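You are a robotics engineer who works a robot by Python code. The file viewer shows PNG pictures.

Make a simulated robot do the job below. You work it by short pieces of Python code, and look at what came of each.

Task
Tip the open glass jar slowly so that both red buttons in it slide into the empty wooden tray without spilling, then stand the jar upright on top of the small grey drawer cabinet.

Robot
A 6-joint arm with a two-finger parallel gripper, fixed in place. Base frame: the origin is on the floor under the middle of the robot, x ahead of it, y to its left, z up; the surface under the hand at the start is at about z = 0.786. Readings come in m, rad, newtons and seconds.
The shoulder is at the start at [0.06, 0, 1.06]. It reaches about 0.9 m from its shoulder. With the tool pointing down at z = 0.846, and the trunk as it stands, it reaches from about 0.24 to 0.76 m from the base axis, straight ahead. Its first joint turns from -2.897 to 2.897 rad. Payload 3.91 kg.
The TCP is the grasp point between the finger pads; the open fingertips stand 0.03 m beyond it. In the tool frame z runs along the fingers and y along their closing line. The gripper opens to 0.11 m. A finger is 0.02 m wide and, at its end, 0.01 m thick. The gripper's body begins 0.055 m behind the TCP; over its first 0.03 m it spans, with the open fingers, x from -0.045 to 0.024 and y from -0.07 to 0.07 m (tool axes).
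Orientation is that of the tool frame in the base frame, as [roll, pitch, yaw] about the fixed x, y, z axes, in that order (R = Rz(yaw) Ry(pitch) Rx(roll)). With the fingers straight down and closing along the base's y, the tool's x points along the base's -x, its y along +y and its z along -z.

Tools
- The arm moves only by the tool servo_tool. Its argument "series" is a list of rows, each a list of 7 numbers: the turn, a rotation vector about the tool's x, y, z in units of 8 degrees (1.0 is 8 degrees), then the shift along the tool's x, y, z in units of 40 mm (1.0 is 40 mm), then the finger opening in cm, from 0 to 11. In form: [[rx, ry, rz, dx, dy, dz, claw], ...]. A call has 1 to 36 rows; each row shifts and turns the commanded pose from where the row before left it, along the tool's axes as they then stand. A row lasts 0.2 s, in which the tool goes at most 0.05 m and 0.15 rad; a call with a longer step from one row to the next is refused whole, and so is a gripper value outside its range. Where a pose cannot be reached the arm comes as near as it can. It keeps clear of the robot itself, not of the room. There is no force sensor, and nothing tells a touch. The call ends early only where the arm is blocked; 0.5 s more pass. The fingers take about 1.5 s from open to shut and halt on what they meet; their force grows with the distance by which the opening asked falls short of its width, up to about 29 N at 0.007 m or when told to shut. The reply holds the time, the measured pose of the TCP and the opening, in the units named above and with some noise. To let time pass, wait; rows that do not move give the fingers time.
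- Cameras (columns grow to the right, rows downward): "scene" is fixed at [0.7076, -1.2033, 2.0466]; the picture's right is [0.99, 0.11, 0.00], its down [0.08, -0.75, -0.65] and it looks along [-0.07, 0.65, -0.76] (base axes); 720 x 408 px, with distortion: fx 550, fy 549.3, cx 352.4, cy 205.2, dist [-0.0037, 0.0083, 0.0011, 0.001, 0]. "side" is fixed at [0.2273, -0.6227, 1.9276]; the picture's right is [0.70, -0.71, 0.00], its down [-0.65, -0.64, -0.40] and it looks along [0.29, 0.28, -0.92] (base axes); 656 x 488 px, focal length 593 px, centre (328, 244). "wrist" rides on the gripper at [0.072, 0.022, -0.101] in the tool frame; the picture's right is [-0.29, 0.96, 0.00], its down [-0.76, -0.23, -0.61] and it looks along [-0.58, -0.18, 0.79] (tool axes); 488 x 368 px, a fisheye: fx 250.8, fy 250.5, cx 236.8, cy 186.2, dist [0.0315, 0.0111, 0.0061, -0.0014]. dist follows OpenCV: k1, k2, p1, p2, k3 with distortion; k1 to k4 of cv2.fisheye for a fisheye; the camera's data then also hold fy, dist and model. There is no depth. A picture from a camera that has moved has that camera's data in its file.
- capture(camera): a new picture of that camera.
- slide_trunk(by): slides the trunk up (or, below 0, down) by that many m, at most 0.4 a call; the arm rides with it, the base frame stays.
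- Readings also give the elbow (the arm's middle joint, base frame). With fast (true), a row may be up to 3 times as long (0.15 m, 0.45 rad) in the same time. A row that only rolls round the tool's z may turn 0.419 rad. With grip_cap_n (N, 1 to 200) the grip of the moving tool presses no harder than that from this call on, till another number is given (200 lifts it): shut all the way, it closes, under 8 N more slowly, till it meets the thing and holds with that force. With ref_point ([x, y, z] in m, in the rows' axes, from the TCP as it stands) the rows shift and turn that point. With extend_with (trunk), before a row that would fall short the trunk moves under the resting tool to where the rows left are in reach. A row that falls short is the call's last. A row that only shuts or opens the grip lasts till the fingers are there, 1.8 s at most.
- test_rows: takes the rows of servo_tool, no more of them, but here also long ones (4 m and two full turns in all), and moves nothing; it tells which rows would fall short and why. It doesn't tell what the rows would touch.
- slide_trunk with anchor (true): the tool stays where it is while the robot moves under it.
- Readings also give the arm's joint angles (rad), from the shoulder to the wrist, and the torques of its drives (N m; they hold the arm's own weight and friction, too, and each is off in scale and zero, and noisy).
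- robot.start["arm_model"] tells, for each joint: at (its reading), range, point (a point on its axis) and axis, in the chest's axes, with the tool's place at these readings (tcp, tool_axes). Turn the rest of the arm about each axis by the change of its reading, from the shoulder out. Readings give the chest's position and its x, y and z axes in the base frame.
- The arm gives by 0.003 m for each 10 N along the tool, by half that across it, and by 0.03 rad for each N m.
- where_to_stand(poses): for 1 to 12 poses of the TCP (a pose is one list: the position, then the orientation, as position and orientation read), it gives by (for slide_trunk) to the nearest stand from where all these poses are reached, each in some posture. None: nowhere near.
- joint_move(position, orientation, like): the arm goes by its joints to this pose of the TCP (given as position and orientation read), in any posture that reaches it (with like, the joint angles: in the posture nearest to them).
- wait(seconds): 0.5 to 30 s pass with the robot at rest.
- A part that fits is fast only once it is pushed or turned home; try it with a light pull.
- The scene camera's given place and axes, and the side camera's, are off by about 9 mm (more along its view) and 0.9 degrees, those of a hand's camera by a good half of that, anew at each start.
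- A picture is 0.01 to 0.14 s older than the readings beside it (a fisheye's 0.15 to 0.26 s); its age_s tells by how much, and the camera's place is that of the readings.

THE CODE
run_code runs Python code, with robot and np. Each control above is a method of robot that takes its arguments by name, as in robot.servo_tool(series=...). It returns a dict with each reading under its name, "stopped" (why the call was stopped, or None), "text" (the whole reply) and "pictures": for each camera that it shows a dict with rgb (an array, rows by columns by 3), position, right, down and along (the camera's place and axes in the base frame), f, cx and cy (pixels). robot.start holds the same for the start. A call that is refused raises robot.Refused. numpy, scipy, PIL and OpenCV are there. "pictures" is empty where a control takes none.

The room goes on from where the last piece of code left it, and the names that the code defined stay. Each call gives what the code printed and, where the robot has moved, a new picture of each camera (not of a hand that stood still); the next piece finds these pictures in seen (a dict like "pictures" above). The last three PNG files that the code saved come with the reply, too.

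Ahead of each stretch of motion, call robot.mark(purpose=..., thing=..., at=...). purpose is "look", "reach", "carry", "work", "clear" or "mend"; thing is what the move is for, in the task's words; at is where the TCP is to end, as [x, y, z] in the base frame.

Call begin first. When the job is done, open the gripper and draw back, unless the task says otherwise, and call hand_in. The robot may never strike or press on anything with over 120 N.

Request:
begin()

```text
The code runs in /workdir/runs/start0.
time: 0.0
position: [0.3277, -0.2251, 1.2278]
orientation: [3.14, 0.0, -3.141]
gripper_width: 0.1101
joint angles: [0.703, 0.117, 0.0, 1.344, 0.0, 1.681, -0.702]
joint torques: [0.53, -8.53, 0.05, -6.54, 0.0, -0.09, -0.03]
elbow: [0.0706, -0.0102, 1.4242]
trunk travel left (down, up): [-0.5, 0.09]
chest position: [0.0013, -0.0002, 1.06]
chest axes: [[1.0, 0.0004, -0.0002], [-0.0004, 1.0, -0.0001], [0.0002, 0.0001, 1.0]]
at 0 s; pictures: scene, wrist, side
```

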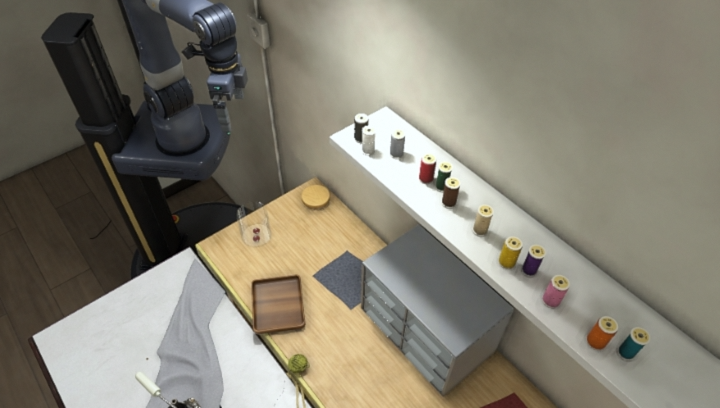

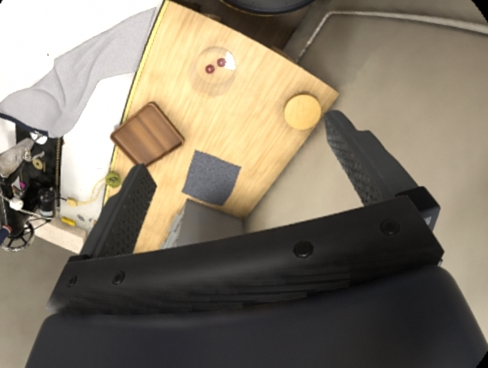

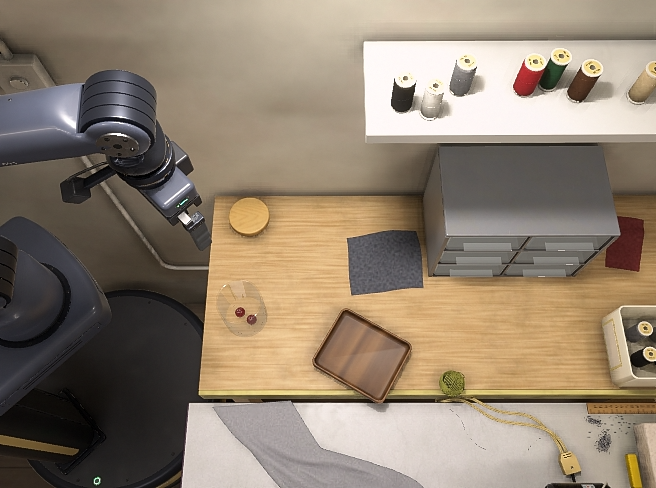

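```python
from PIL import Image
import cv2, json
S=robot.start
for k,v in S.items():
    if k!='pictures': print(k, v)
for c,p in S['pictures'].items():
    print(c,{k:(v if k!='rgb' else v.shape) for k,v in p.items()})
def crop(p,box,s,name):
    im=Image.fromarray(p['rgb'] if isinstance(p,dict) else p).crop(box)
    im=im.resize((im.width*s,im.height*s),Image.BICUBIC); im.save(name)
P=S['pictures']
crop(P['scene'],(180,150,400,390),4,'a.png')
crop(P['side'],(190,180,430,420),4,'b.png')
crop(P['wrist'],(90,0,350,260),4,'c.png')
```

```text
stopped None
text time: 0.0
position: [0.3277, -0.2251, 1.2278]
orientation: [3.14, 0.0, -3.141]
gripper_width: 0.1101
joint angles: [0.703, 0.117, 0.0, 1.344, 0.0, 1.681, -0.702]
joint torques: [0.53, -8.53, 0.05, -6.54, 0.0, -0.09, -0.03]
elbow: [0.0706, -0.0102, 1.4242]
trunk travel left (down, up): [-0.5, 0.09]
chest position: [0.0013, -0.0002, 1.06]
chest axes: [[1.0, 0.0004, -0.0002], [-0.0004, 1.0, -0.0001], [0.0002, 0.0001, 1.0]]
time 0.0
position [0.3277, -0.2251, 1.2278]
orientation [3.14, 0.0, -3.141]
gripper_width 0.1101
joint angles [0.703, 0.117, 0.0, 1.344, 0.0, 1.681, -0.702]
joint torques [0.53, -8.53, 0.05, -6.54, 0.0, -0.09, -0.03]
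elbow [0.0706, -0.0102, 1.4242]
trunk travel left (down, up) [-0.5, 0.09]
chest position [0.0013, -0.0002, 1.06]
chest axes [[1.0, 0.0004, -0.0002], [-0.0004, 1.0, -0.0001], [0.0002, 0.0001, 1.0]]
arm_model {'at': [0.70267, 0.11624, 0.0, 1.34373, -0.00017, 1.68145, -0.7025], 'range': [[-2.86234, 2.86234], [-1.46608, 2.05949], [0.0, 0.0], [0.03491, 2.6529], [-2.86234, 2.86234], [-2.00713, 2.00713], [-3.00197, 3.00197]], 'point': [[0.0599, -0.0001, -0.1655], [0.0598, -0.0001, 0.0002], [0.0695, -0.0083, 0.1086], [0.0693, -0.0081, 0.3652], [0.1534, -0.0793, 0.3473], [0.3266, -0.2261, 0.3725], [0.3267, -0.2261, 0.3025]], 'axis': [[0.0002, 0.0001, -1.0], [0.6462, 0.7632, 0.0001], [0.0, 0.0, 0.0], [0.6462, 0.7632, 0.0001], [0.7585, -0.6422, 0.1106], [0.6462, 0.7632, 0.0], [0.0002, -0.0001, -1.0]], 'slides': [False, False, False, False, False, False, False], 'tcp': [0.3267, -0.2261, 0.1675], 'tool_axes': [[-1.0, 0.0001, -0.0002], [0.0001, 1.0, -0.0001], [0.0002, -0.0001, -1.0]]}
scene {'position': array([ 0.7076, -1.2033,  2.0466]), 'right': array([0.994 , 0.1096, 0.    ]), 'down': array([ 0.0832, -0.7549, -0.6506]), 'along': array([-0.0713,  0.6467, -0.7594]), 'f': 550.0, 'cx': 352.4, 'cy': 205.2, 'fy': 549.3, 'dist': array([-0.0037,  0.0083,  0.0011,  0.001 ,  0.    ]), 'model': 'radial', 'age_s': 0.095, 'rgb': (408, 720, 3)}
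wrist {'position': array([ 0.2563, -0.2047,  1.3273]), 'right': array([0.2901, 0.9569, 0.    ]), 'down': array([ 0.7611, -0.2309,  0.6061]), 'along': array([ 0.5801, -0.1758, -0.7954]), 'f': 250.8, 'cx': 236.8, 'cy': 186.2, 'fy': 250.5, 'dist': array([ 0.0315,  0.0111,  0.0061, -0.0014]), 'model': 'fisheye', 'age_s': 0.224, 'rgb': (368, 488, 3)}
side {'position': array([ 0.2273, -0.6227,  1.9276]), 'right': array([ 0.701 , -0.7131,  0.    ]), 'down': array([-0.6526, -0.6415, -0.4032]), 'along': array([ 0.2875,  0.2827, -0.9151]), 'f': 593.1, 'cx': 328.0, 'cy': 244.0, 'age_s': 0.107, 'rgb': (488, 656, 3)}
at 0 s; pictures: a.png, b.png, c.png
```

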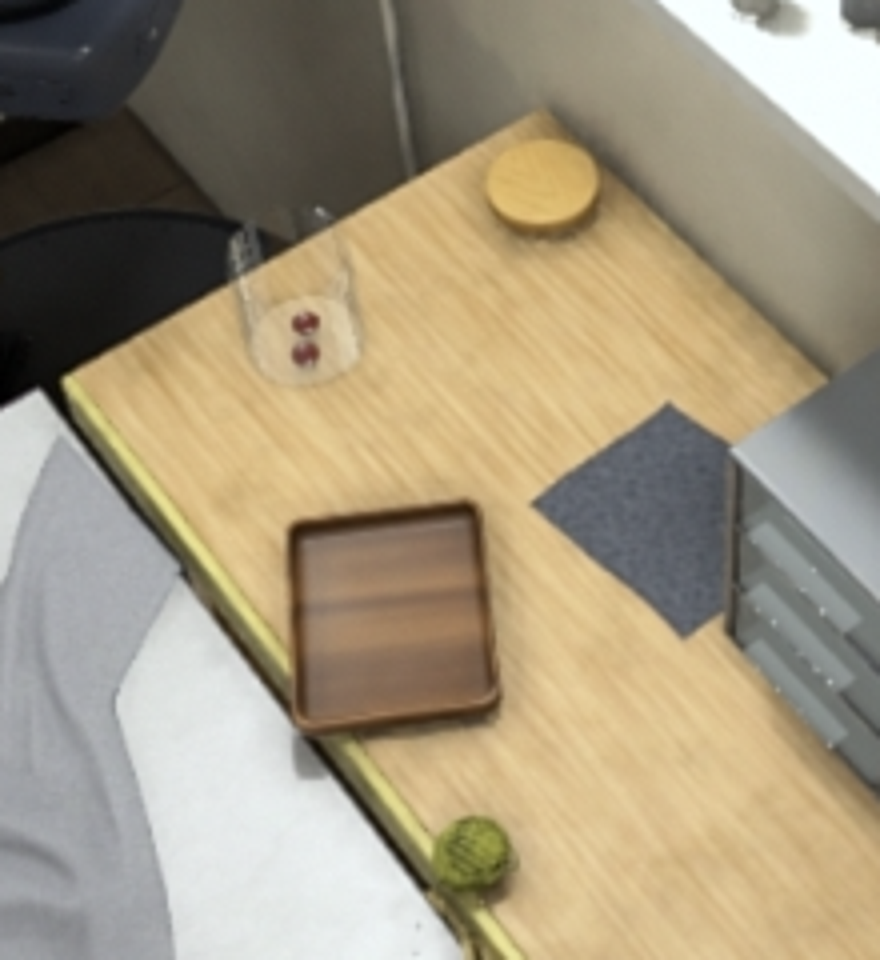

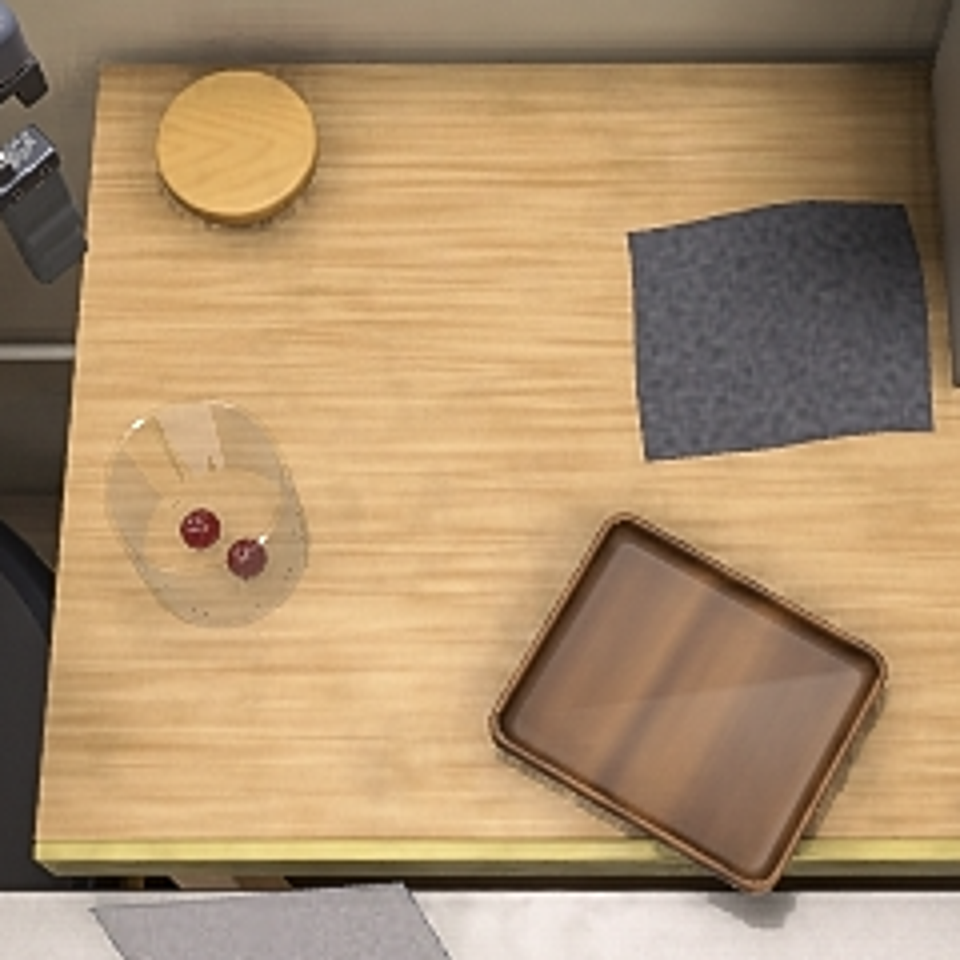

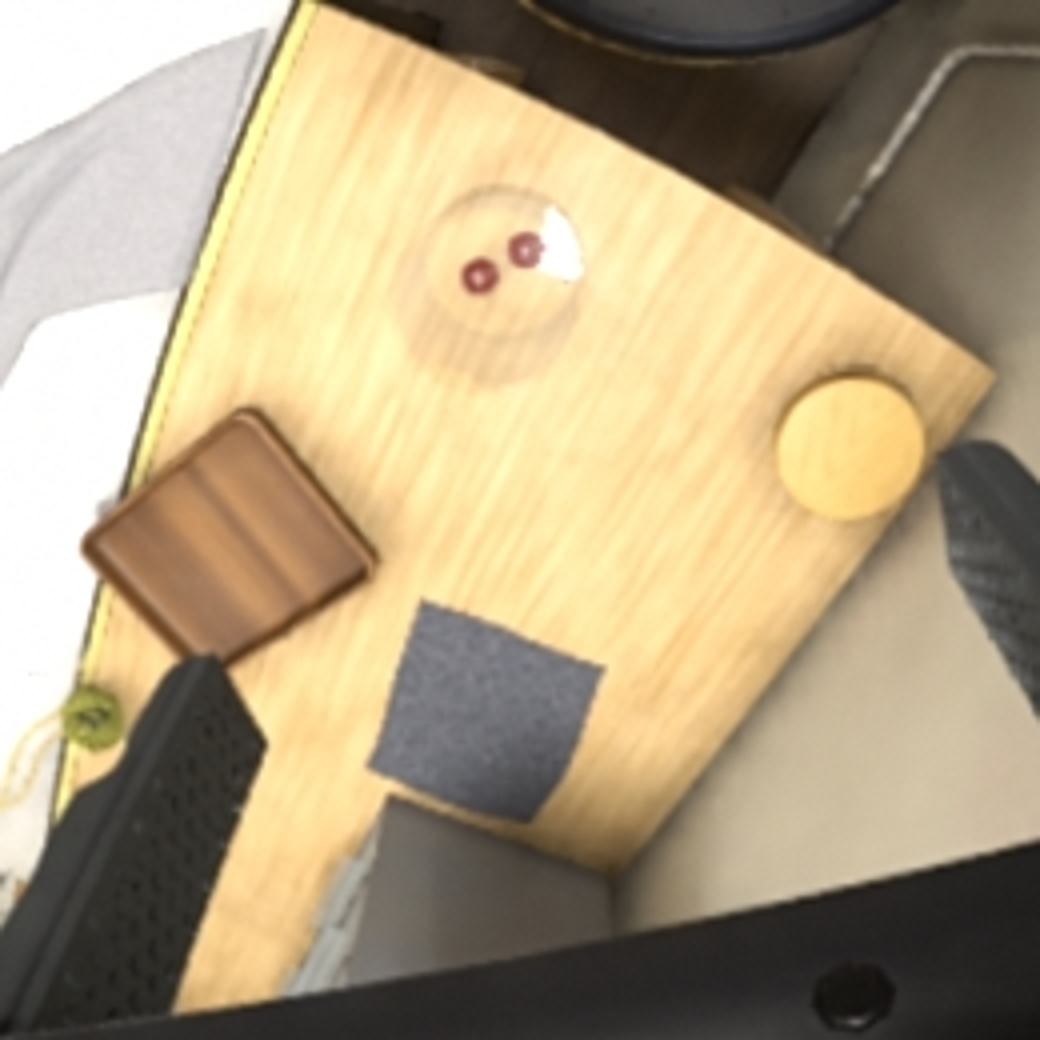

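```python
from scipy.spatial.transform import Rotation as Rot
def cap(c,n=1):
    ims=[]
    for i in range(n):
        r=robot.capture(camera=c); p=r['pictures'][c]; ims.append(p['rgb'].astype(float))
    p=dict(p); p['rgb']=np.clip(np.mean(ims,0),0,255).astype(np.uint8); p['f32']=np.mean(ims,0)
    return p
A={c:cap(c,6) for c in ['scene','side','wrist']}
def zoom(p,box,s,name,grid=10,stretch=False,pts=None):
    arr=p['rgb'] if isinstance(p,dict) else p
    x0,y0,x1,y1=box
    a=arr[y0:y1,x0:x1].astype(np.float32)
    if stretch:
        lo,hi=np.percentile(a,2,axis=(0,1)),np.percentile(a,98,axis=(0,1)); a=(a-lo)/(hi-lo)*255
    a=cv2.resize(np.clip(a,0,255).astype(np.uint8),None,fx=s,fy=s,interpolation=cv2.INTER_CUBIC)
    a=np.ascontiguousarray(a)
    if grid:
        for x in range((x0//grid+1)*grid,x1,grid):
            X=int((x-x0+.5)*s); cv2.line(a,(X,0),(X,8),(0,255,255),1); cv2.putText(a,str(x),(X-12,20),0,0.38,(0,255,255),1)
        for y in range((y0//grid+1)*grid,y1,grid):
            Y=int((y-y0+.5)*s); cv2.line(a,(0,Y),(8,Y),(0,255,255),1); cv2.putText(a,str(y),(10,Y+4),0,0.38,(0,255,255),1)
    if pts is not None:
        for q in pts:
            if np.all(np.isfinite(q)): cv2.circle(a,(int((q[0]-x0+.5)*s),int((q[1]-y0+.5)*s)),1,(0,255,0),-1)
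    if name: Image.fromarray(a).save(name)
    return a
zoom(A['scene'],(220,185,295,260),12,'a.png')
zoom(A['side'],(205,268,280,343),12,'b.png',stretch=True)
zoom(A['wrist'],(175,32,250,107),12,'c.png',stretch=True)
```

```text
at 0 s; pictures: a.png, b.png, c.png
```

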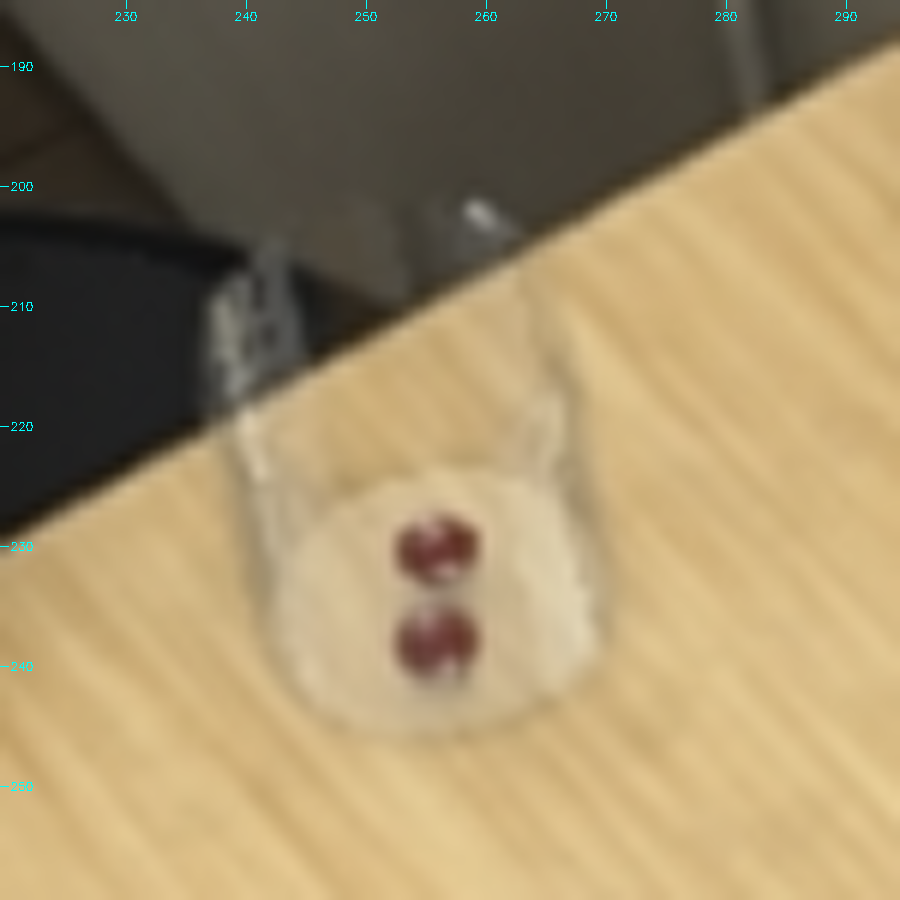

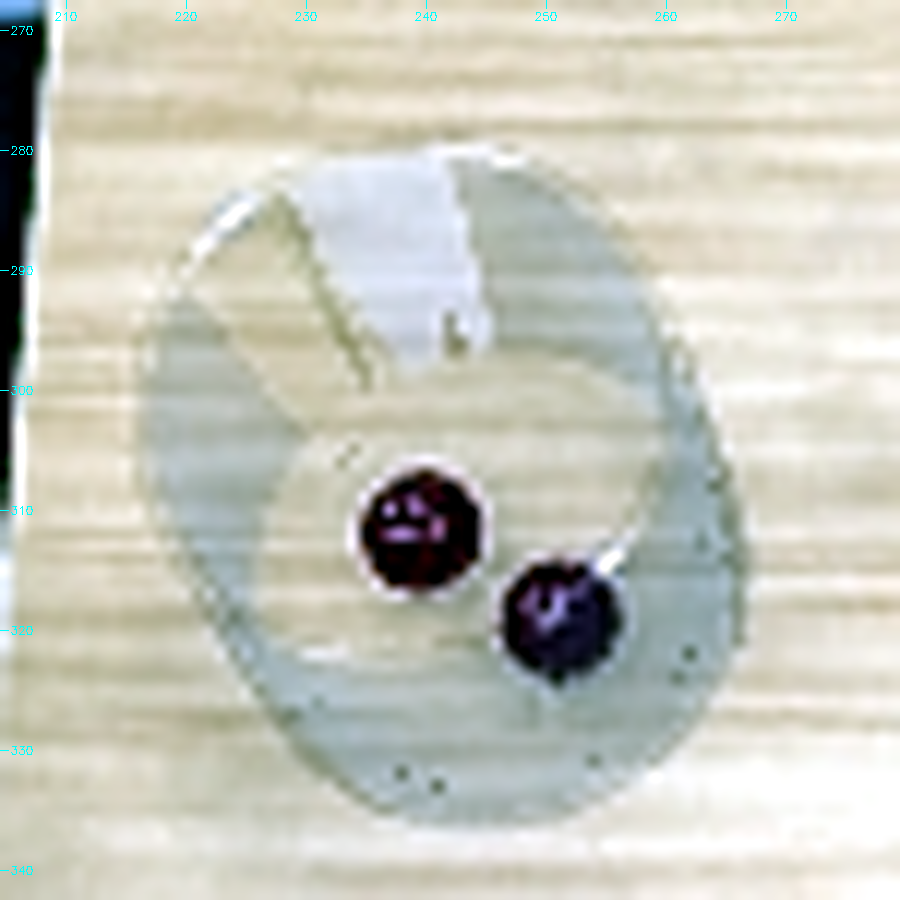

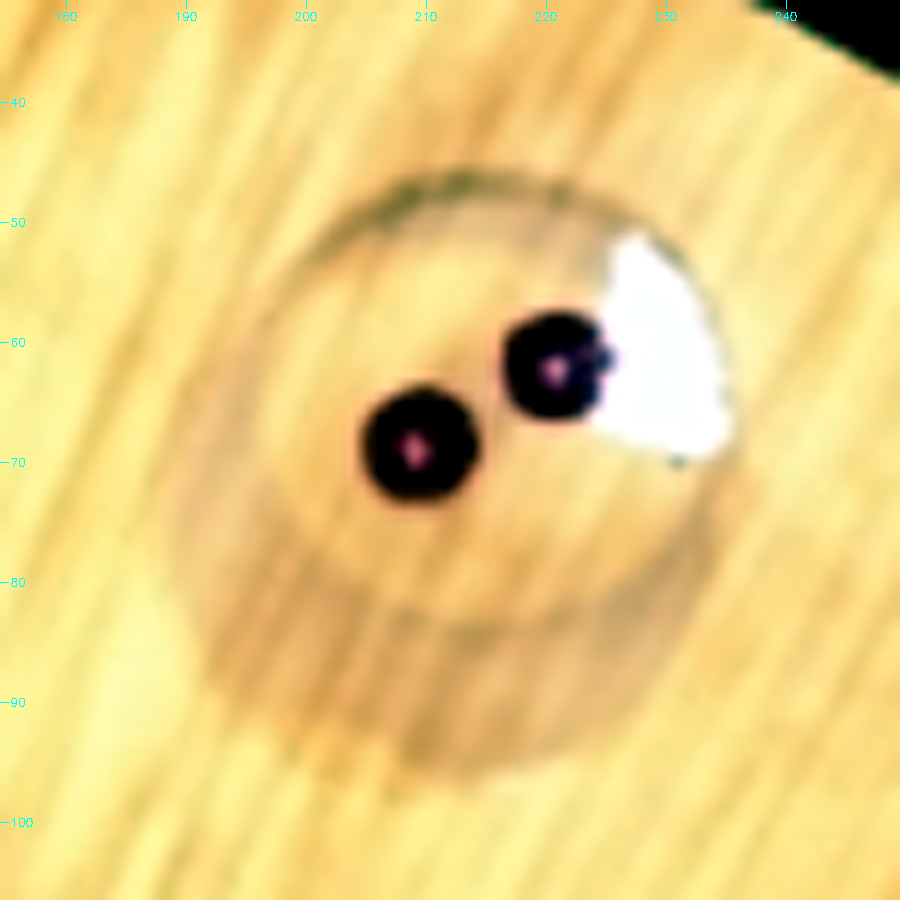

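```python
zoom(A['scene'],(320,90,560,400),4,'a.png')
zoom(A['side'],(350,30,656,300),4,'b.png')
zoom(A['scene'],(185,170,385,345),6,'c.png')
```

```text
at 0 s; pictures: a.png, b.png, c.png
```

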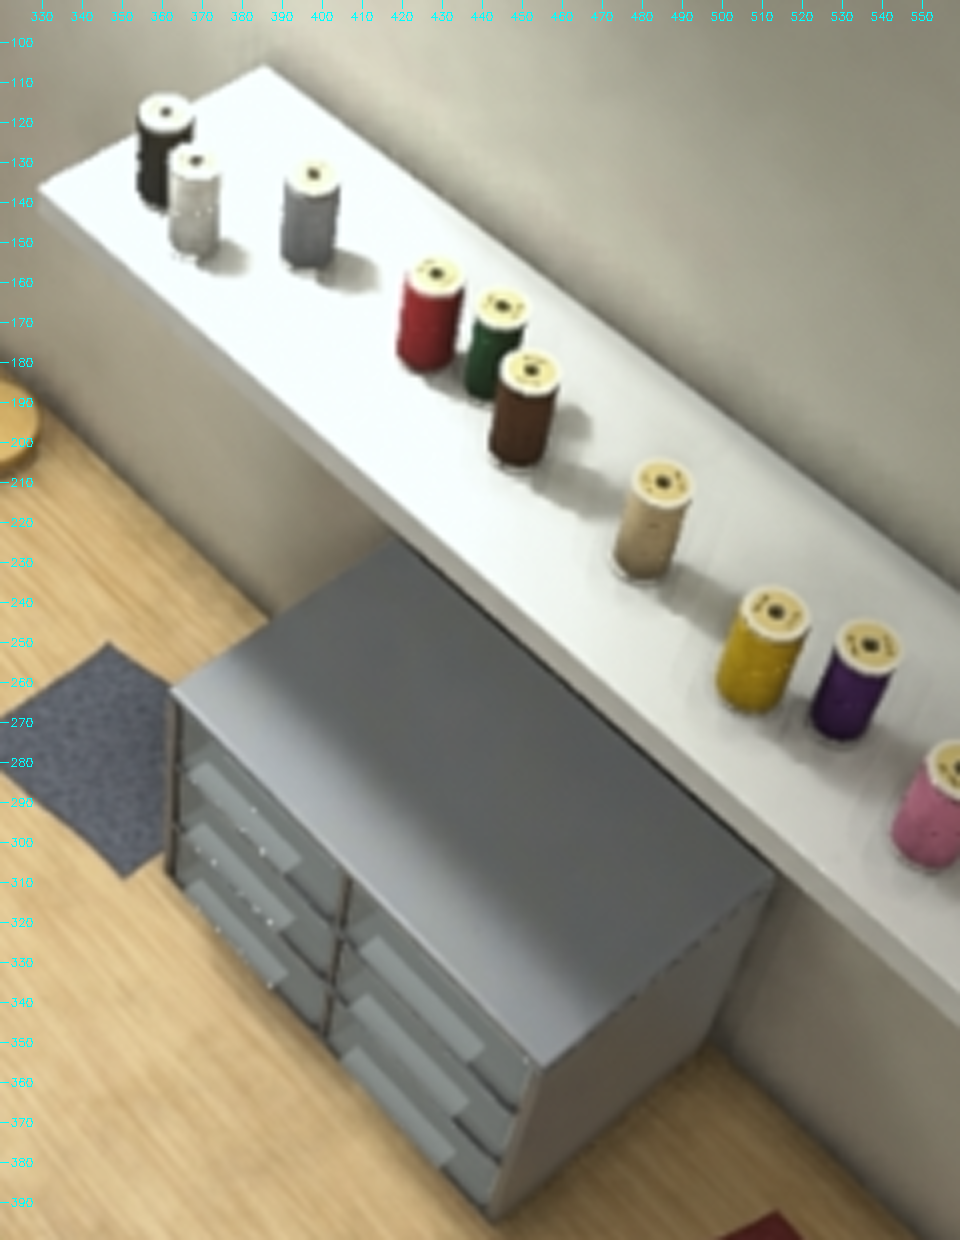

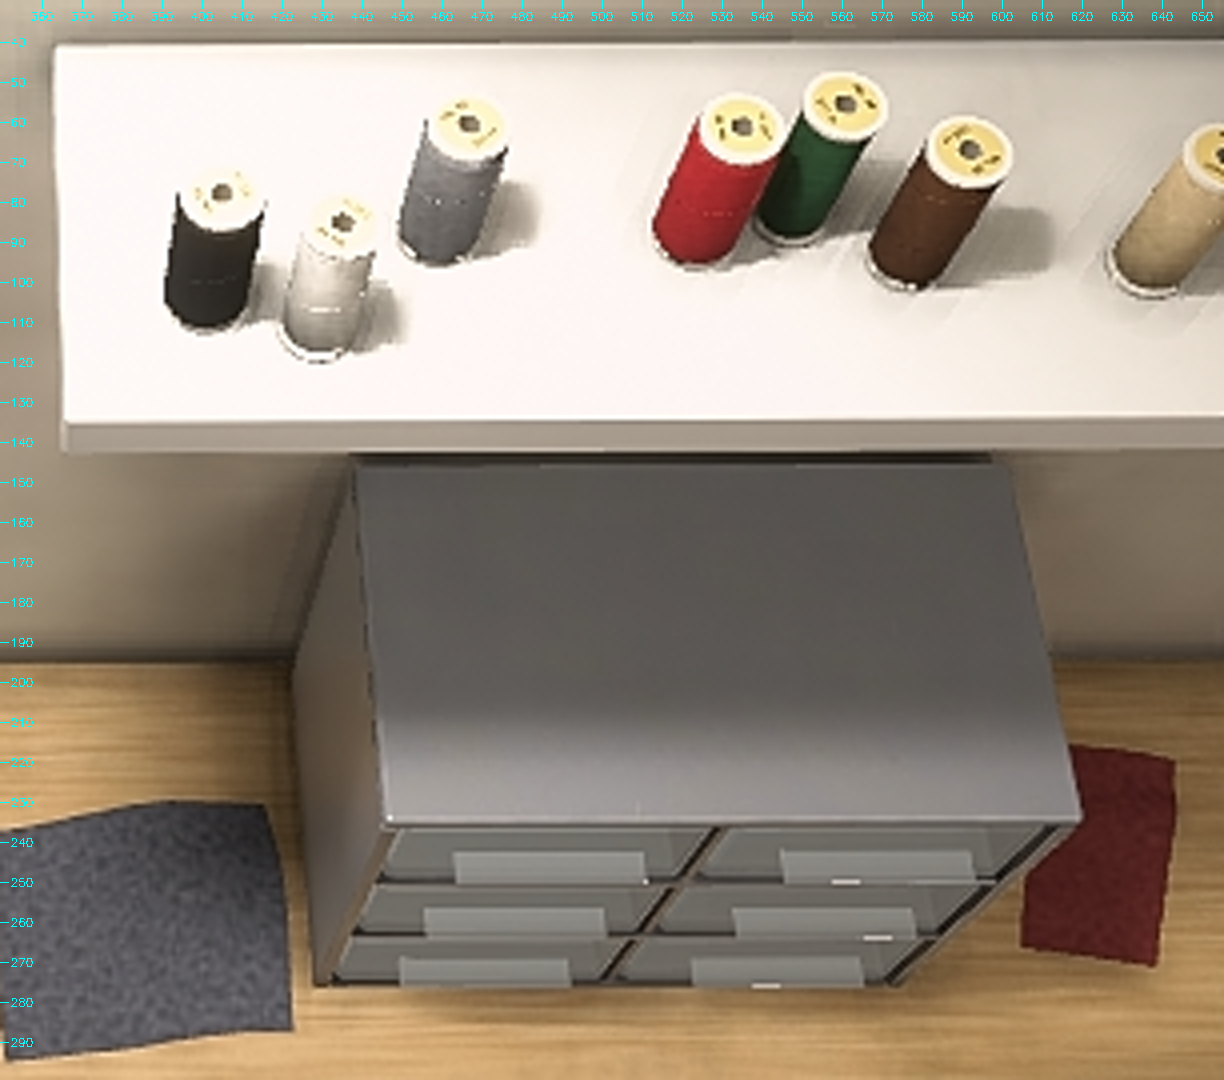

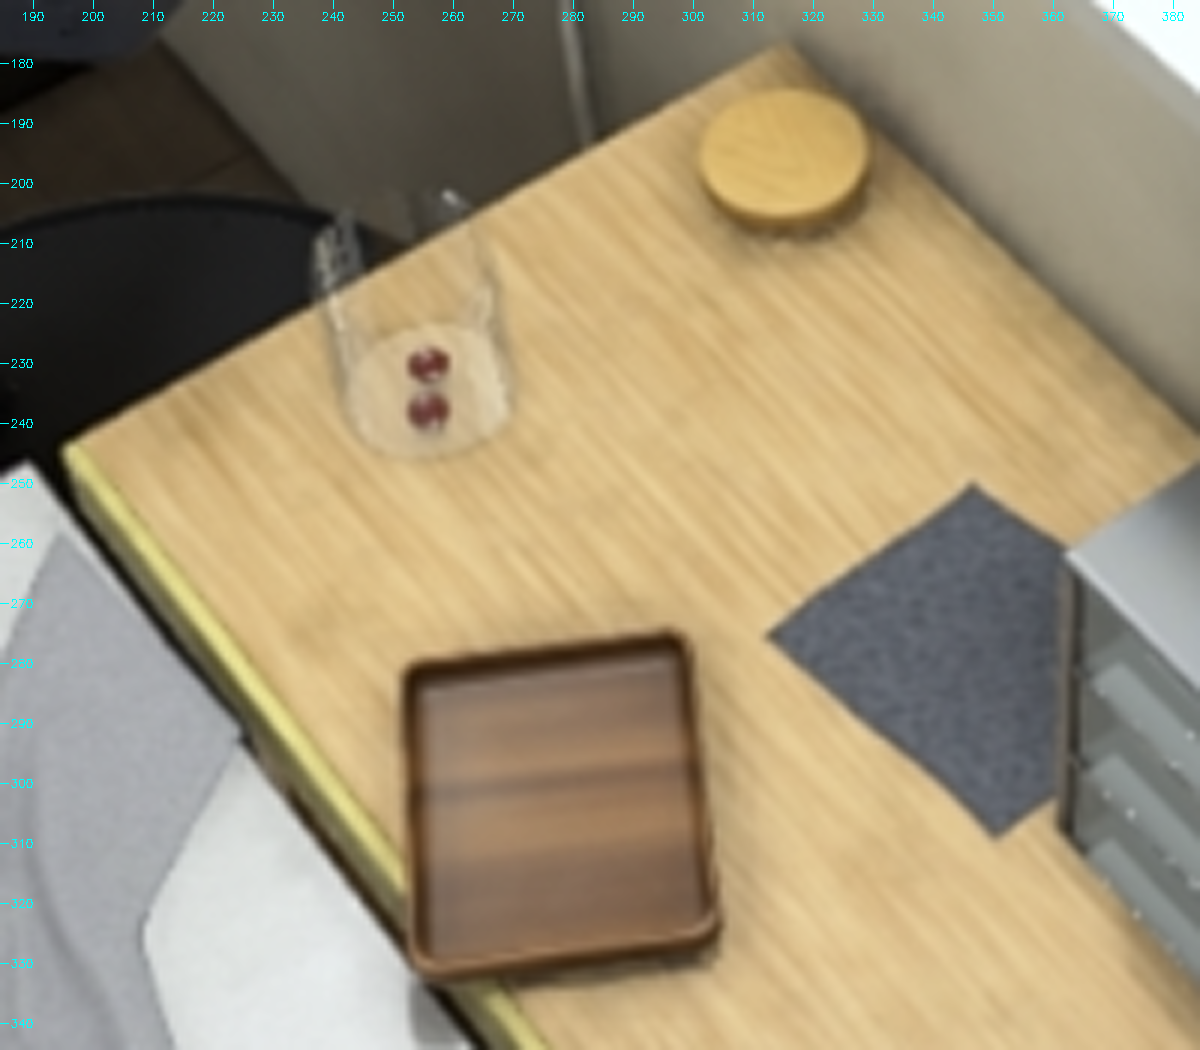

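```python
zoom(A['side'],(190,185,440,415),5,'a.png')
zoom(A['wrist'],(95,0,350,230),5,'b.png')
zoom(A['side'],(50,60,230,270),5,'c.png')
```

```text
at 0 s; pictures: a.png, b.png, c.png
```

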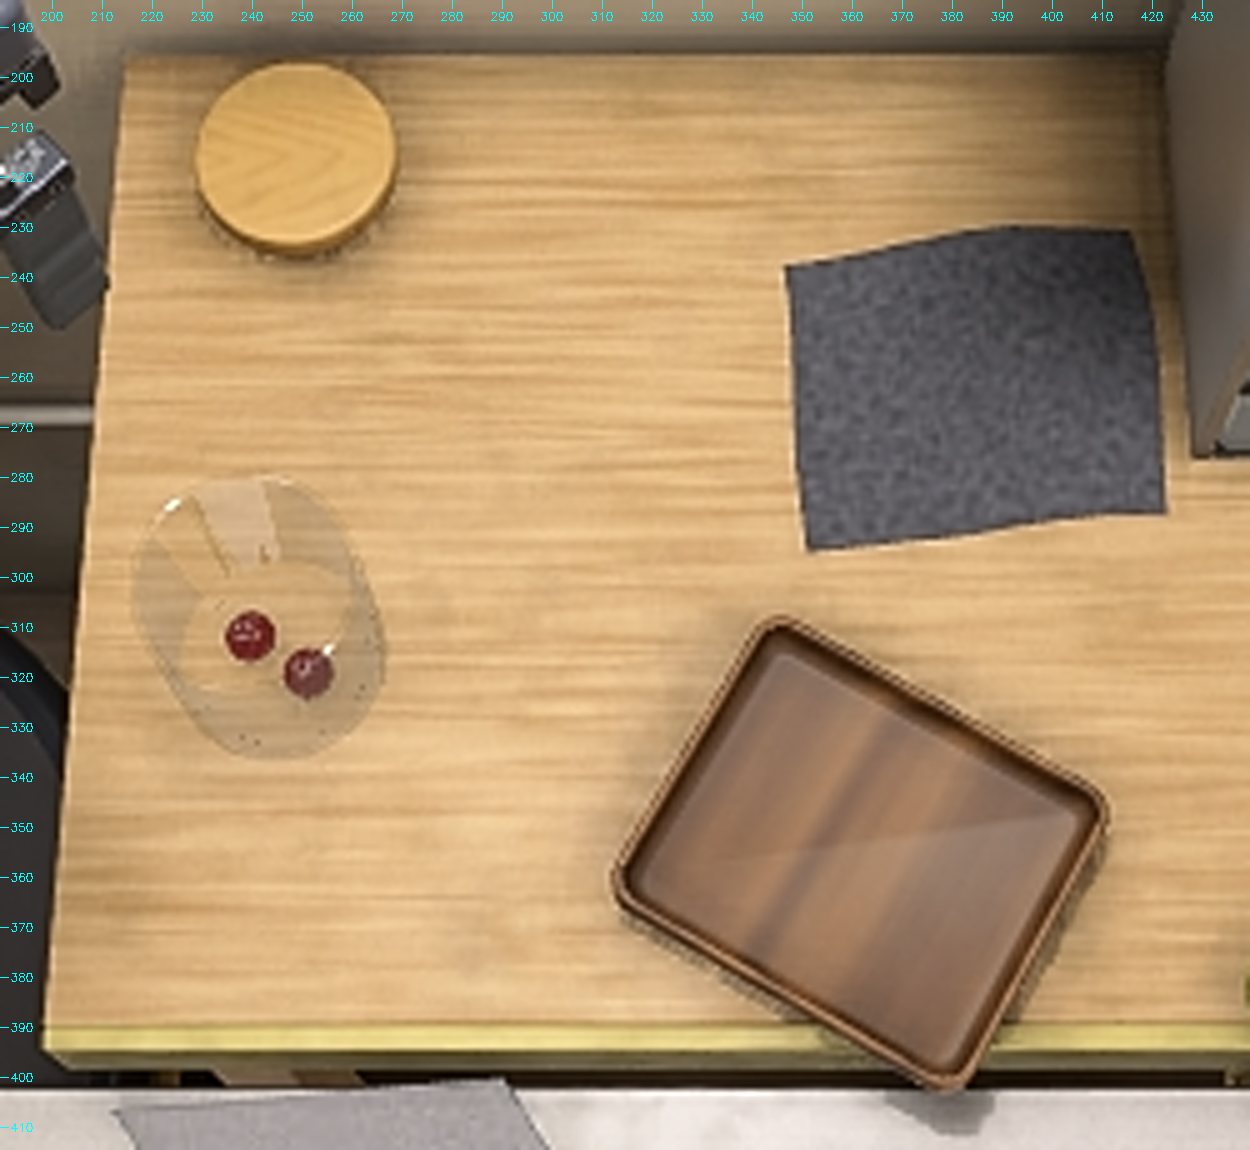

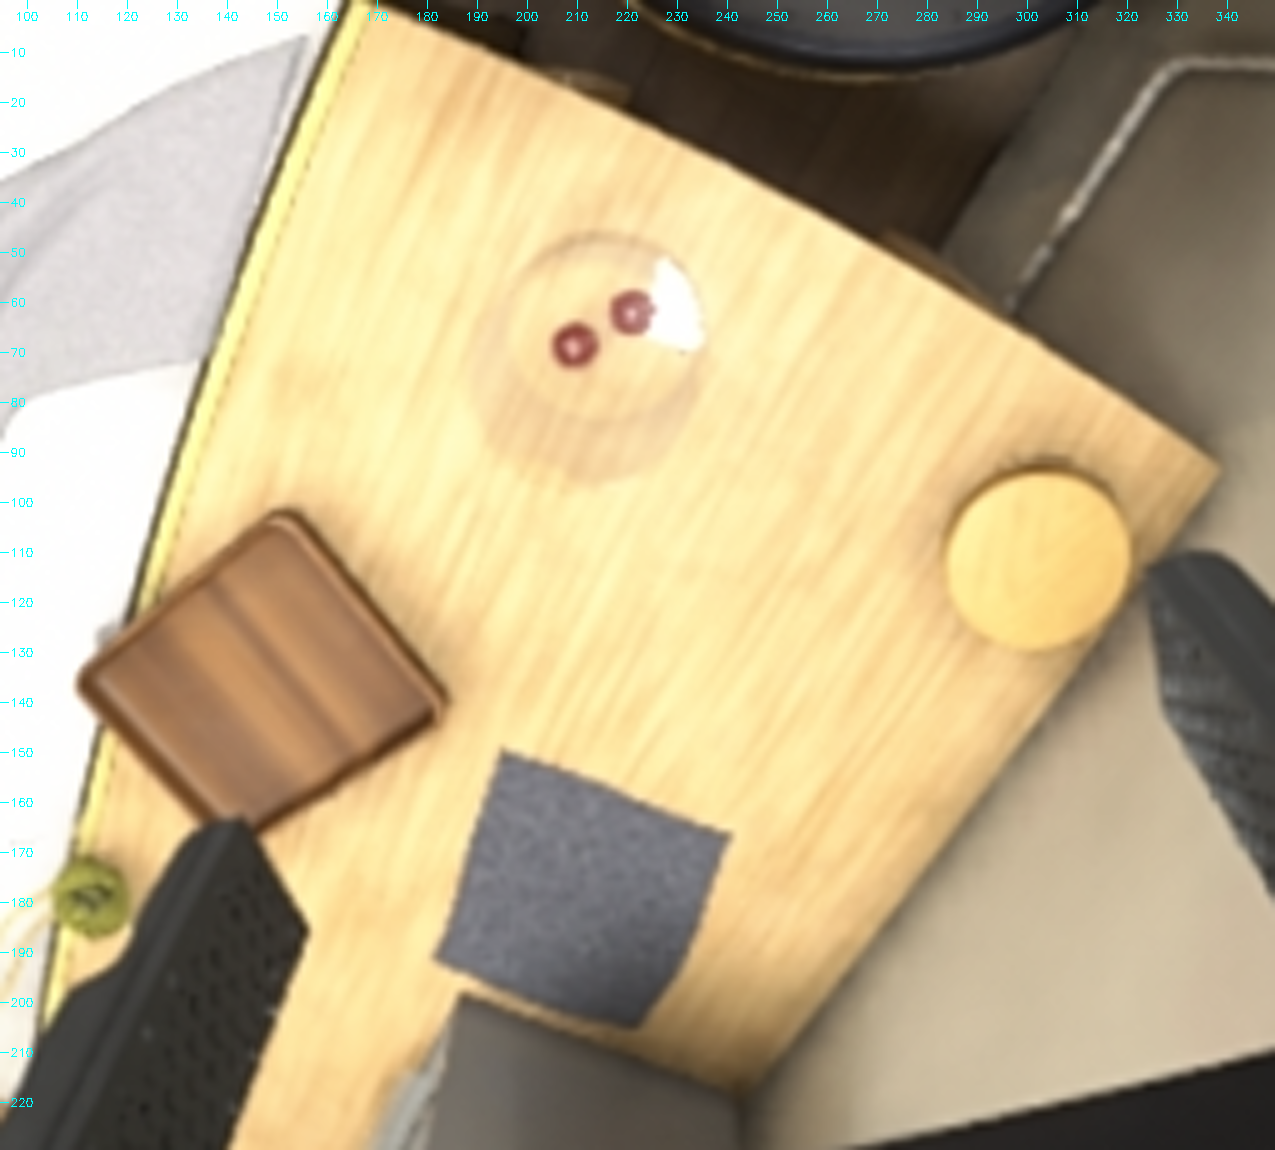

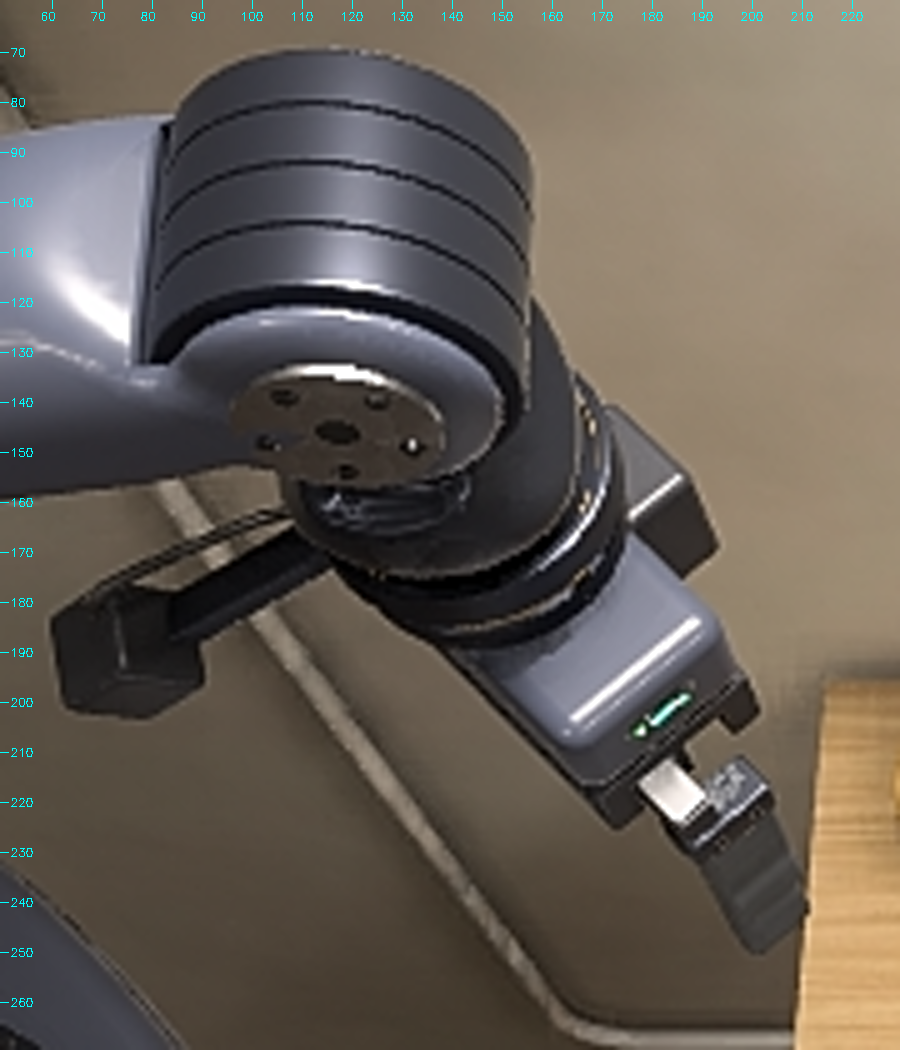

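```python
from scipy.optimize import least_squares
def camR(p): 
    M=np.array([p['right'],p['down'],p['along']],float).T
    U,_,V=np.linalg.svd(M); return U@V
def adj(p,d):
    q=dict(p); R=camR(p); R2=R@Rot.from_rotvec(d[3:]).as_matrix()
    q['position']=np.array(p['position'])+R@d[:3]; q['right'],q['down'],q['along']=R2.T; return q
def proj(p,X):
    X=np.atleast_2d(X); c=(X-p['position'])@np.array([p['right'],p['down'],p['along']]).T
    fx=p['f']; fy=p.get('fy',fx); m=p.get('model')
    if m=='fisheye':
        r=np.hypot(c[:,0],c[:,1]); th=np.arctan2(r,c[:,2]); k=p['dist']
        td=th*(1+k[0]*th**2+k[1]*th**4+k[2]*th**6+k[3]*th**8); x=c[:,0]/r*td; y=c[:,1]/r*td
    else:
        x=c[:,0]/c[:,2]; y=c[:,1]/c[:,2]
        if m=='radial':
            k1,k2,p1,p2,k3=p['dist']; r2=x*x+y*y; g=1+k1*r2+k2*r2**2+k3*r2**3
            x,y=x*g+2*p1*x*y+p2*(r2+2*x*x), y*g+p1*(r2+2*y*y)+2*p2*x*y
    return np.c_[fx*x+p['cx'],fy*y+p['cy']]
def ray(p,uv):
    fx=p['f']; fy=p.get('fy',fx); m=p.get('model'); x=(uv[0]-p['cx'])/fx; y=(uv[1]-p['cy'])/fy
    if m=='fisheye':
        td=np.hypot(x,y); th=td; k=p['dist']
        for i in range(30): th=td/(1+k[0]*th**2+k[1]*th**4+k[2]*th**6+k[3]*th**8)
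        c=np.array([x/td*np.sin(th),y/td*np.sin(th),np.cos(th)])
    else:
        if m=='radial':
            x,y=cv2.undistortPoints(np.array([[[x,y]]],float),np.eye(3),np.array(p['dist']))[0,0]
        c=np.array([x,y,1.]); c/=np.linalg.norm(c)
    return np.array([p['right'],p['down'],p['along']]).T@c
def onz(p,uv,z):
    d=ray(p,uv); return p['position']+d*(z-p['position'][2])/d[2]
def tri(lst):
    Aa=np.zeros((3,3)); b=np.zeros(3)
    for p,uv in lst:
        d=ray(p,uv); M=np.eye(3)-np.outer(d,d); Aa+=M; b+=M@p['position']
    return np.linalg.solve(Aa,b)
obs={
'tBL':dict(scene=(316.2,175.8),side=(214.5,195.7),wrist=(338.9,92.9)),
'tFL':dict(scene=(194.8,244.8),side=(198.1,394.5)),
'cTL':dict(scene=(346.7,249.7),side=(346.5,237.7),wrist=(241.1,166.5)),
'cBL':dict(scene=(312,275.3),side=(351.1,294.7),wrist=(195.1,149.1)),
'cBR':dict(scene=(350.7,309.5),side=(422.9,287.1),wrist=(181.5,191.5)),
'cTR':dict(side=(415.7,230.7),wrist=(221.9,205.3)),
'lid':dict(scene=(315.2,194.8),side=(248.9,215.1),wrist=(302.1,111.7)),
'b1':dict(scene=(255.9,230.2),side=(239.7,311.7),wrist=(220.8,62)),
'b2':dict(scene=(255.9,238.0),side=(251.2,319.1),wrist=(209.5,68.5)),
'kTFL':dict(scene=(362.2,261.5),side=(446,235)),
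'kTFR':dict(scene=(454.75,356.5),side=(619.75,234.25)),
'kTBR':dict(scene=(513.25,309),side=(600.75,145.25)),
'kBFL':dict(scene=(361.2,307.5),side=(428,276),wrist=(186.5,197.9)),
'kBFR':dict(scene=(442.75,395),side=(574.5,276)),
'sBL':dict(scene=(386,105.75),side=(363,40.75)),
'sFL':dict(scene=(329,136.5),side=(365.5,135.25)),
'black':dict(scene=(361,117.5),side=(405,77.5)),
'white':dict(scene=(368.5,129.75),side=(435.25,85)),
'grey':dict(scene=(398,133),side=(466.75,60.5)),
'red':dict(scene=(428.75,157.75),side=(535,61)),
'green':dict(scene=(445.25,166),side=(561,55.5)),
'brown':dict(scene=(452.5,182),side=(592,67)),
}
names=list(obs); cams=['scene','side','wrist']
X0=np.array([tri([(A[c],uv) for c,uv in obs[n].items()]) for n in names])
def res(v):
    d=v[:18].reshape(3,6); X=v[18:].reshape(-1,3); C={c:adj(A[c],d[i]) for i,c in enumerate(cams)}
    r=[]
    for j,n in enumerate(names):
        for c,uv in obs[n].items(): r+=list((proj(C[c],X[j])[0]-uv)/0.5)
    for i,s in enumerate([1,1,.55]):
        r+=list(d[i,:3]/(np.array([.005,.005,.009])*s))+list(d[i,3:]/(0.009*s))
    D=dict(zip(names,X))
    for n in ['tBL','tFL','cTL','cBL','cBR','cTR','kBFL','kBFR']:
        r.append((D[n][2]-0.786-(0.001 if n[0]=='c' else 0))/0.002)
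    r+=[(D['kTFL'][2]-D['kTFR'][2])/.001,(D['kTFL'][2]-D['kTBR'][2])/.001,(D['sBL'][2]-D['sFL'][2])/.001]
    r+=list((D['kTFL']-D['kBFL'])[:2]/.001)+list((D['kTFR']-D['kBFR'])[:2]/.001)
    return np.array(r)
sol=least_squares(res,np.r_[np.zeros(18),X0.ravel()],loss='soft_l1',x_scale=.01)
dC=dict(zip(cams,sol.x[:18].reshape(3,6))); C={c:adj(A[c],dC[c]) for c in cams}
D=dict(zip(names,sol.x[18:].reshape(-1,3)))
np.set_printoptions(precision=4,suppress=True,linewidth=160)
print(dC, sol.cost)
for j,n in enumerate(names): print(n,D[n],X0[j],[np.round(proj(C[c],D[n])[0]-uv,1) for c,uv in obs[n].items()])
```

```text
{'scene': array([ 0.0008, -0.002 ,  0.0099, -0.0013,  0.0023,  0.0013]), 'side': array([ 0.0007,  0.0053, -0.0032, -0.0143, -0.0113, -0.0046]), 'wrist': array([ 0.0002,  0.0013, -0.0028, -0.0028, -0.0003,  0.0029])} 11.19777360650977
tBL [ 0.466  -0.0225  0.7859] [ 0.4713 -0.0266  0.7982] [array([-0.6,  0.4]), array([ 0. , -0.2]), array([0.1, 0.1])]
tFL [ 0.1666 -0.3229  0.7858] [ 0.1812 -0.3315  0.8118] [array([ 0.2, -0.2]), array([0. , 0.2])]
cTL [ 0.5958 -0.2959  0.7874] [ 0.6012 -0.2954  0.7924] [array([0.1, 0.1]), array([-0.1, -0.1]), array([-0.1, -0.1])]
cBL [ 0.5124 -0.3902  0.7873] [ 0.5178 -0.3893  0.7922] [array([ 0.2, -0. ]), array([-0.1,  0.1]), array([-0., -0.])]
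cBR [ 0.6273 -0.4816  0.7856] [ 0.6335 -0.4802  0.7872] [array([ 0.1, -0.2]), array([-0.1, -0.1]), array([-0.4,  0.1])]
cTR [ 0.7101 -0.3879  0.7863] [ 0.7332 -0.3861  0.77  ] [array([-0.1,  0. ]), array([-0.1,  0.3])]
lid [ 0.4811 -0.1212  0.8097] [ 0.4859 -0.1233  0.8195] [array([0.1, 0.1]), array([-0.2, -0. ]), array([-0.1,  0.1])]
b1 [ 0.3297 -0.2604  0.7953] [ 0.3357 -0.2613  0.8059] [array([ 0.1, -0.2]), array([0.1, 0.1]), array([ 0. , -0.1])]
b2 [ 0.3356 -0.2874  0.7944] [ 0.3416 -0.2878  0.8041] [array([ 0.1, -0.1]), array([0.1, 0.1]), array([ 0. , -0.1])]
kTFL [ 0.6529 -0.4737  0.9934] [ 0.6577 -0.479   1.0138] [array([-0.2,  0.3]), array([-0. , -0.1])]
kTFR [ 0.8627 -0.6843  0.9935] [ 0.8653 -0.6876  1.0122] [array([ 0.4, -0.2]), array([-0.2,  0.3])]
kTBR [ 0.9892 -0.5582  0.993 ] [ 0.9908 -0.564   1.0129] [array([ 0.1, -1.1]), array([0.2, 0.3])]
kBFL [ 0.6528 -0.4739  0.7864] [ 0.6586 -0.4734  0.7898] [array([-0.3, -0. ]), array([ 0.3, -0.1]), array([ 0.6, -0.2])]
kBFR [ 0.8627 -0.6841  0.7867] [ 0.8661 -0.6872  0.8111] [array([-0.3,  0.7]), array([-0.1, -0.4])]
sBL [ 0.6796 -0.2339  1.2576] [ 0.6806 -0.2462  1.2789] [array([0.1, 0.1]), array([-0.1,  0. ])]
sFL [ 0.5669 -0.3466  1.2574] [ 0.5703 -0.3542  1.2747] [array([-0.2, -0. ]), array([ 0.1, -0.1])]
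black [ 0.6342 -0.3475  1.3163] [ 0.636  -0.3553  1.333 ] [array([ 0.1, -0.1]), array([0. , 0.1])]
white [ 0.6524 -0.3824  1.3163] [ 0.6542 -0.3891  1.3321] [array([ 0.1, -0.1]), array([0. , 0.1])]
grey [ 0.7104 -0.3856  1.316 ] [ 0.7117 -0.3923  1.3319] [array([-0.,  0.]), array([-0., -0.])]
red [ 0.7711 -0.4484  1.3161] [ 0.7724 -0.4537  1.3309] [array([-0. ,  0.1]), array([-0. , -0.1])]
green [ 0.8018 -0.4668  1.316 ] [ 0.8029 -0.4718  1.3307] [array([-0. ,  0.1]), array([-0. , -0.1])]
brown [ 0.8146 -0.5059  1.3159] [ 0.816  -0.5102  1.3299] [array([-0.1,  0.1]), array([-0. , -0.1])]
at 0 s; pictures: none, as the robot has not moved
```

```python
def zp(pts,x0,y0,s): return np.array(pts,float)/s+[x0-.5,y0-.5]
side_top=zp([(135,400),(150,325),(200,250),(270,190),(350,152),(450,143),(520,156),(600,215)],205,268,12)
side_bot=zp([(747,560),(745,610),(720,690),(650,765),(560,815),(470,828),(380,810),(300,755)],205,268,12)
side_in=zp([(300,652),(400,665),(600,568),(660,440),(225,600)],205,268,12)
wr_top=zp([(165,520),(205,660),(300,745),(430,782),(560,755),(670,660),(715,560),(185,410)],175,32,12)
wr_bot=zp([(330,235),(400,185),(470,170),(560,185),(650,235),(715,330),(738,430)],175,32,12)
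sc_bot=zp([(300,700),(350,730),(430,742),(520,722),(585,680),(607,630)],220,185,12)
sc_top=zp([(205,330),(230,275),(275,240),(345,200),(475,198),(515,230)],220,185,12)
def circ(c,r,z,n=360):
    t=np.linspace(0,2*np.pi,n,endpoint=False); return np.c_[c[0]+r*np.cos(t),c[1]+r*np.sin(t),np.full(n,z)]
def rad(p,pts,c,z): return np.array([np.linalg.norm(onz(p,q,z)[:2]-c) for q in pts])
def rj(v):
    c=v[:2]; rb,rt,h=v[2:5]; zt=0.786+h; zb=0.790
    return np.r_[rad(C['side'],side_top,c,zt)-rt,rad(C['side'],side_bot,c,zb)-rb,rad(C['wrist'],wr_top,c,zt)-rt,rad(C['wrist'],wr_bot,c,zb)-rb,rad(C['scene'],sc_bot,c,zb)-rb,rad(C['scene'],sc_top,c,zt)-rt]*1000
s=least_squares(rj,[.332,-.275,.042,.042,.1],loss='soft_l1'); print(s.x, np.round(s.fun,1))
J=s.x
print(rad(C['side'],side_in,J[:2],0.786+J[4]))
pts=np.r_[circ(J,J[2],.79,90),circ(J,J[3],.786+J[4],90)]
zoom(A['scene'],(220,185,295,260),12,'a.png',pts=proj(C['scene'],pts))
zoom(A['side'],(205,268,280,343),12,'b.png',stretch=True,pts=proj(C['side'],pts))
zoom(A['wrist'],(175,32,250,107),12,'c.png',stretch=True,pts=proj(C['wrist'],pts))
tr={'a':dict(scene=zp([(688,630)],185,170,6)[0],side=zp([(778,615)],190,185,5)[0],wrist=zp([(447,712)],95,0,5)[0]),
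'b':dict(scene=zp([(403,668)],185,170,6)[0],side=zp([(612,888)],190,185,5)[0],wrist=zp([(283,513)],95,0,5)[0]),
'c':dict(scene=zp([(415,968)],185,170,6)[0],side=zp([(952,1090)],190,185,5)[0],wrist=zp([(76,686)],95,0,5)[0]),
'd':dict(scene=zp([(720,925)],185,170,6)[0],side=zp([(1109,808)],190,185,5)[0])}
TR={k:tri([(C[c],uv) for c,uv in o.items()]) for k,o in tr.items()}
U=np.array([1,-1,0])/2**.5; V=np.array([1,1,0])/2**.5; Z=np.array([0,0,1.])
uvz=lambda X: np.array([X@U,X@V,X[2]])
for k,v in TR.items(): print(k,v,uvz(v))
for k,v in D.items(): print(k,uvz(v))
print(uvz(np.r_[J[:2],0]))
```

```text
[ 0.333  -0.2735  0.0414  0.04    0.1073] [ 0.9  0.9 -0.1 -0.4  0.1  0.3  1.   0.1  0.1  0.2  0.7 -0.2  0.1  0.3  0.8  1.1 -0.3  0.3 -0.2 -0.4 -0.7 -0.8  0.   0.  -0.5  0.2 -0.1 -1.2 -1.1 -0.7  1.8
  0.1 -0.4 -0.8 -0.2  1.2 -0.7  0.1 -0.3 -2.   0.3  2.2 -0.4]
[0.0428 0.0428 0.0417 0.04   0.0411]
a [ 0.4799 -0.403   0.8036] [0.6243 0.0543 0.8036]
b [ 0.3594 -0.4348  0.8041] [ 0.5616 -0.0533  0.8041]
c [ 0.3975 -0.5775  0.8052] [ 0.6894 -0.1273  0.8052]
d [ 0.5169 -0.5463  0.8041] [ 0.7518 -0.0207  0.8041]
tBL [0.3454 0.3136 0.7859]
tFL [ 0.3461 -0.1105  0.7858]
cTL [0.6305 0.212  0.7874]
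cBL [0.6383 0.0864 0.7873]
cBR [0.7841 0.1031 0.7856]
cTR [0.7764 0.2278 0.7863]
lid [0.4259 0.2545 0.8097]
b1 [0.4172 0.049  0.7953]
b2 [0.4406 0.0341 0.7944]
kTFL [0.7966 0.1267 0.9934]
kTFR [1.0939 0.1262 0.9935]
kTBR [1.0941 0.3048 0.993 ]
kBFL [0.7967 0.1265 0.7864]
kBFR [1.0938 0.1263 0.7867]
sBL [0.646  0.3152 1.2576]
sFL [0.6459 0.1558 1.2574]
black [0.6942 0.2028 1.3163]
white [0.7317 0.1909 1.3163]
grey [0.775  0.2296 1.316 ]
red [0.8624 0.2282 1.3161]
green [0.897  0.2369 1.316 ]
brown [0.9337 0.2183 1.3159]
[0.4289 0.0421 0.    ]
at 0 s; pictures: a.png, b.png, c.png
```

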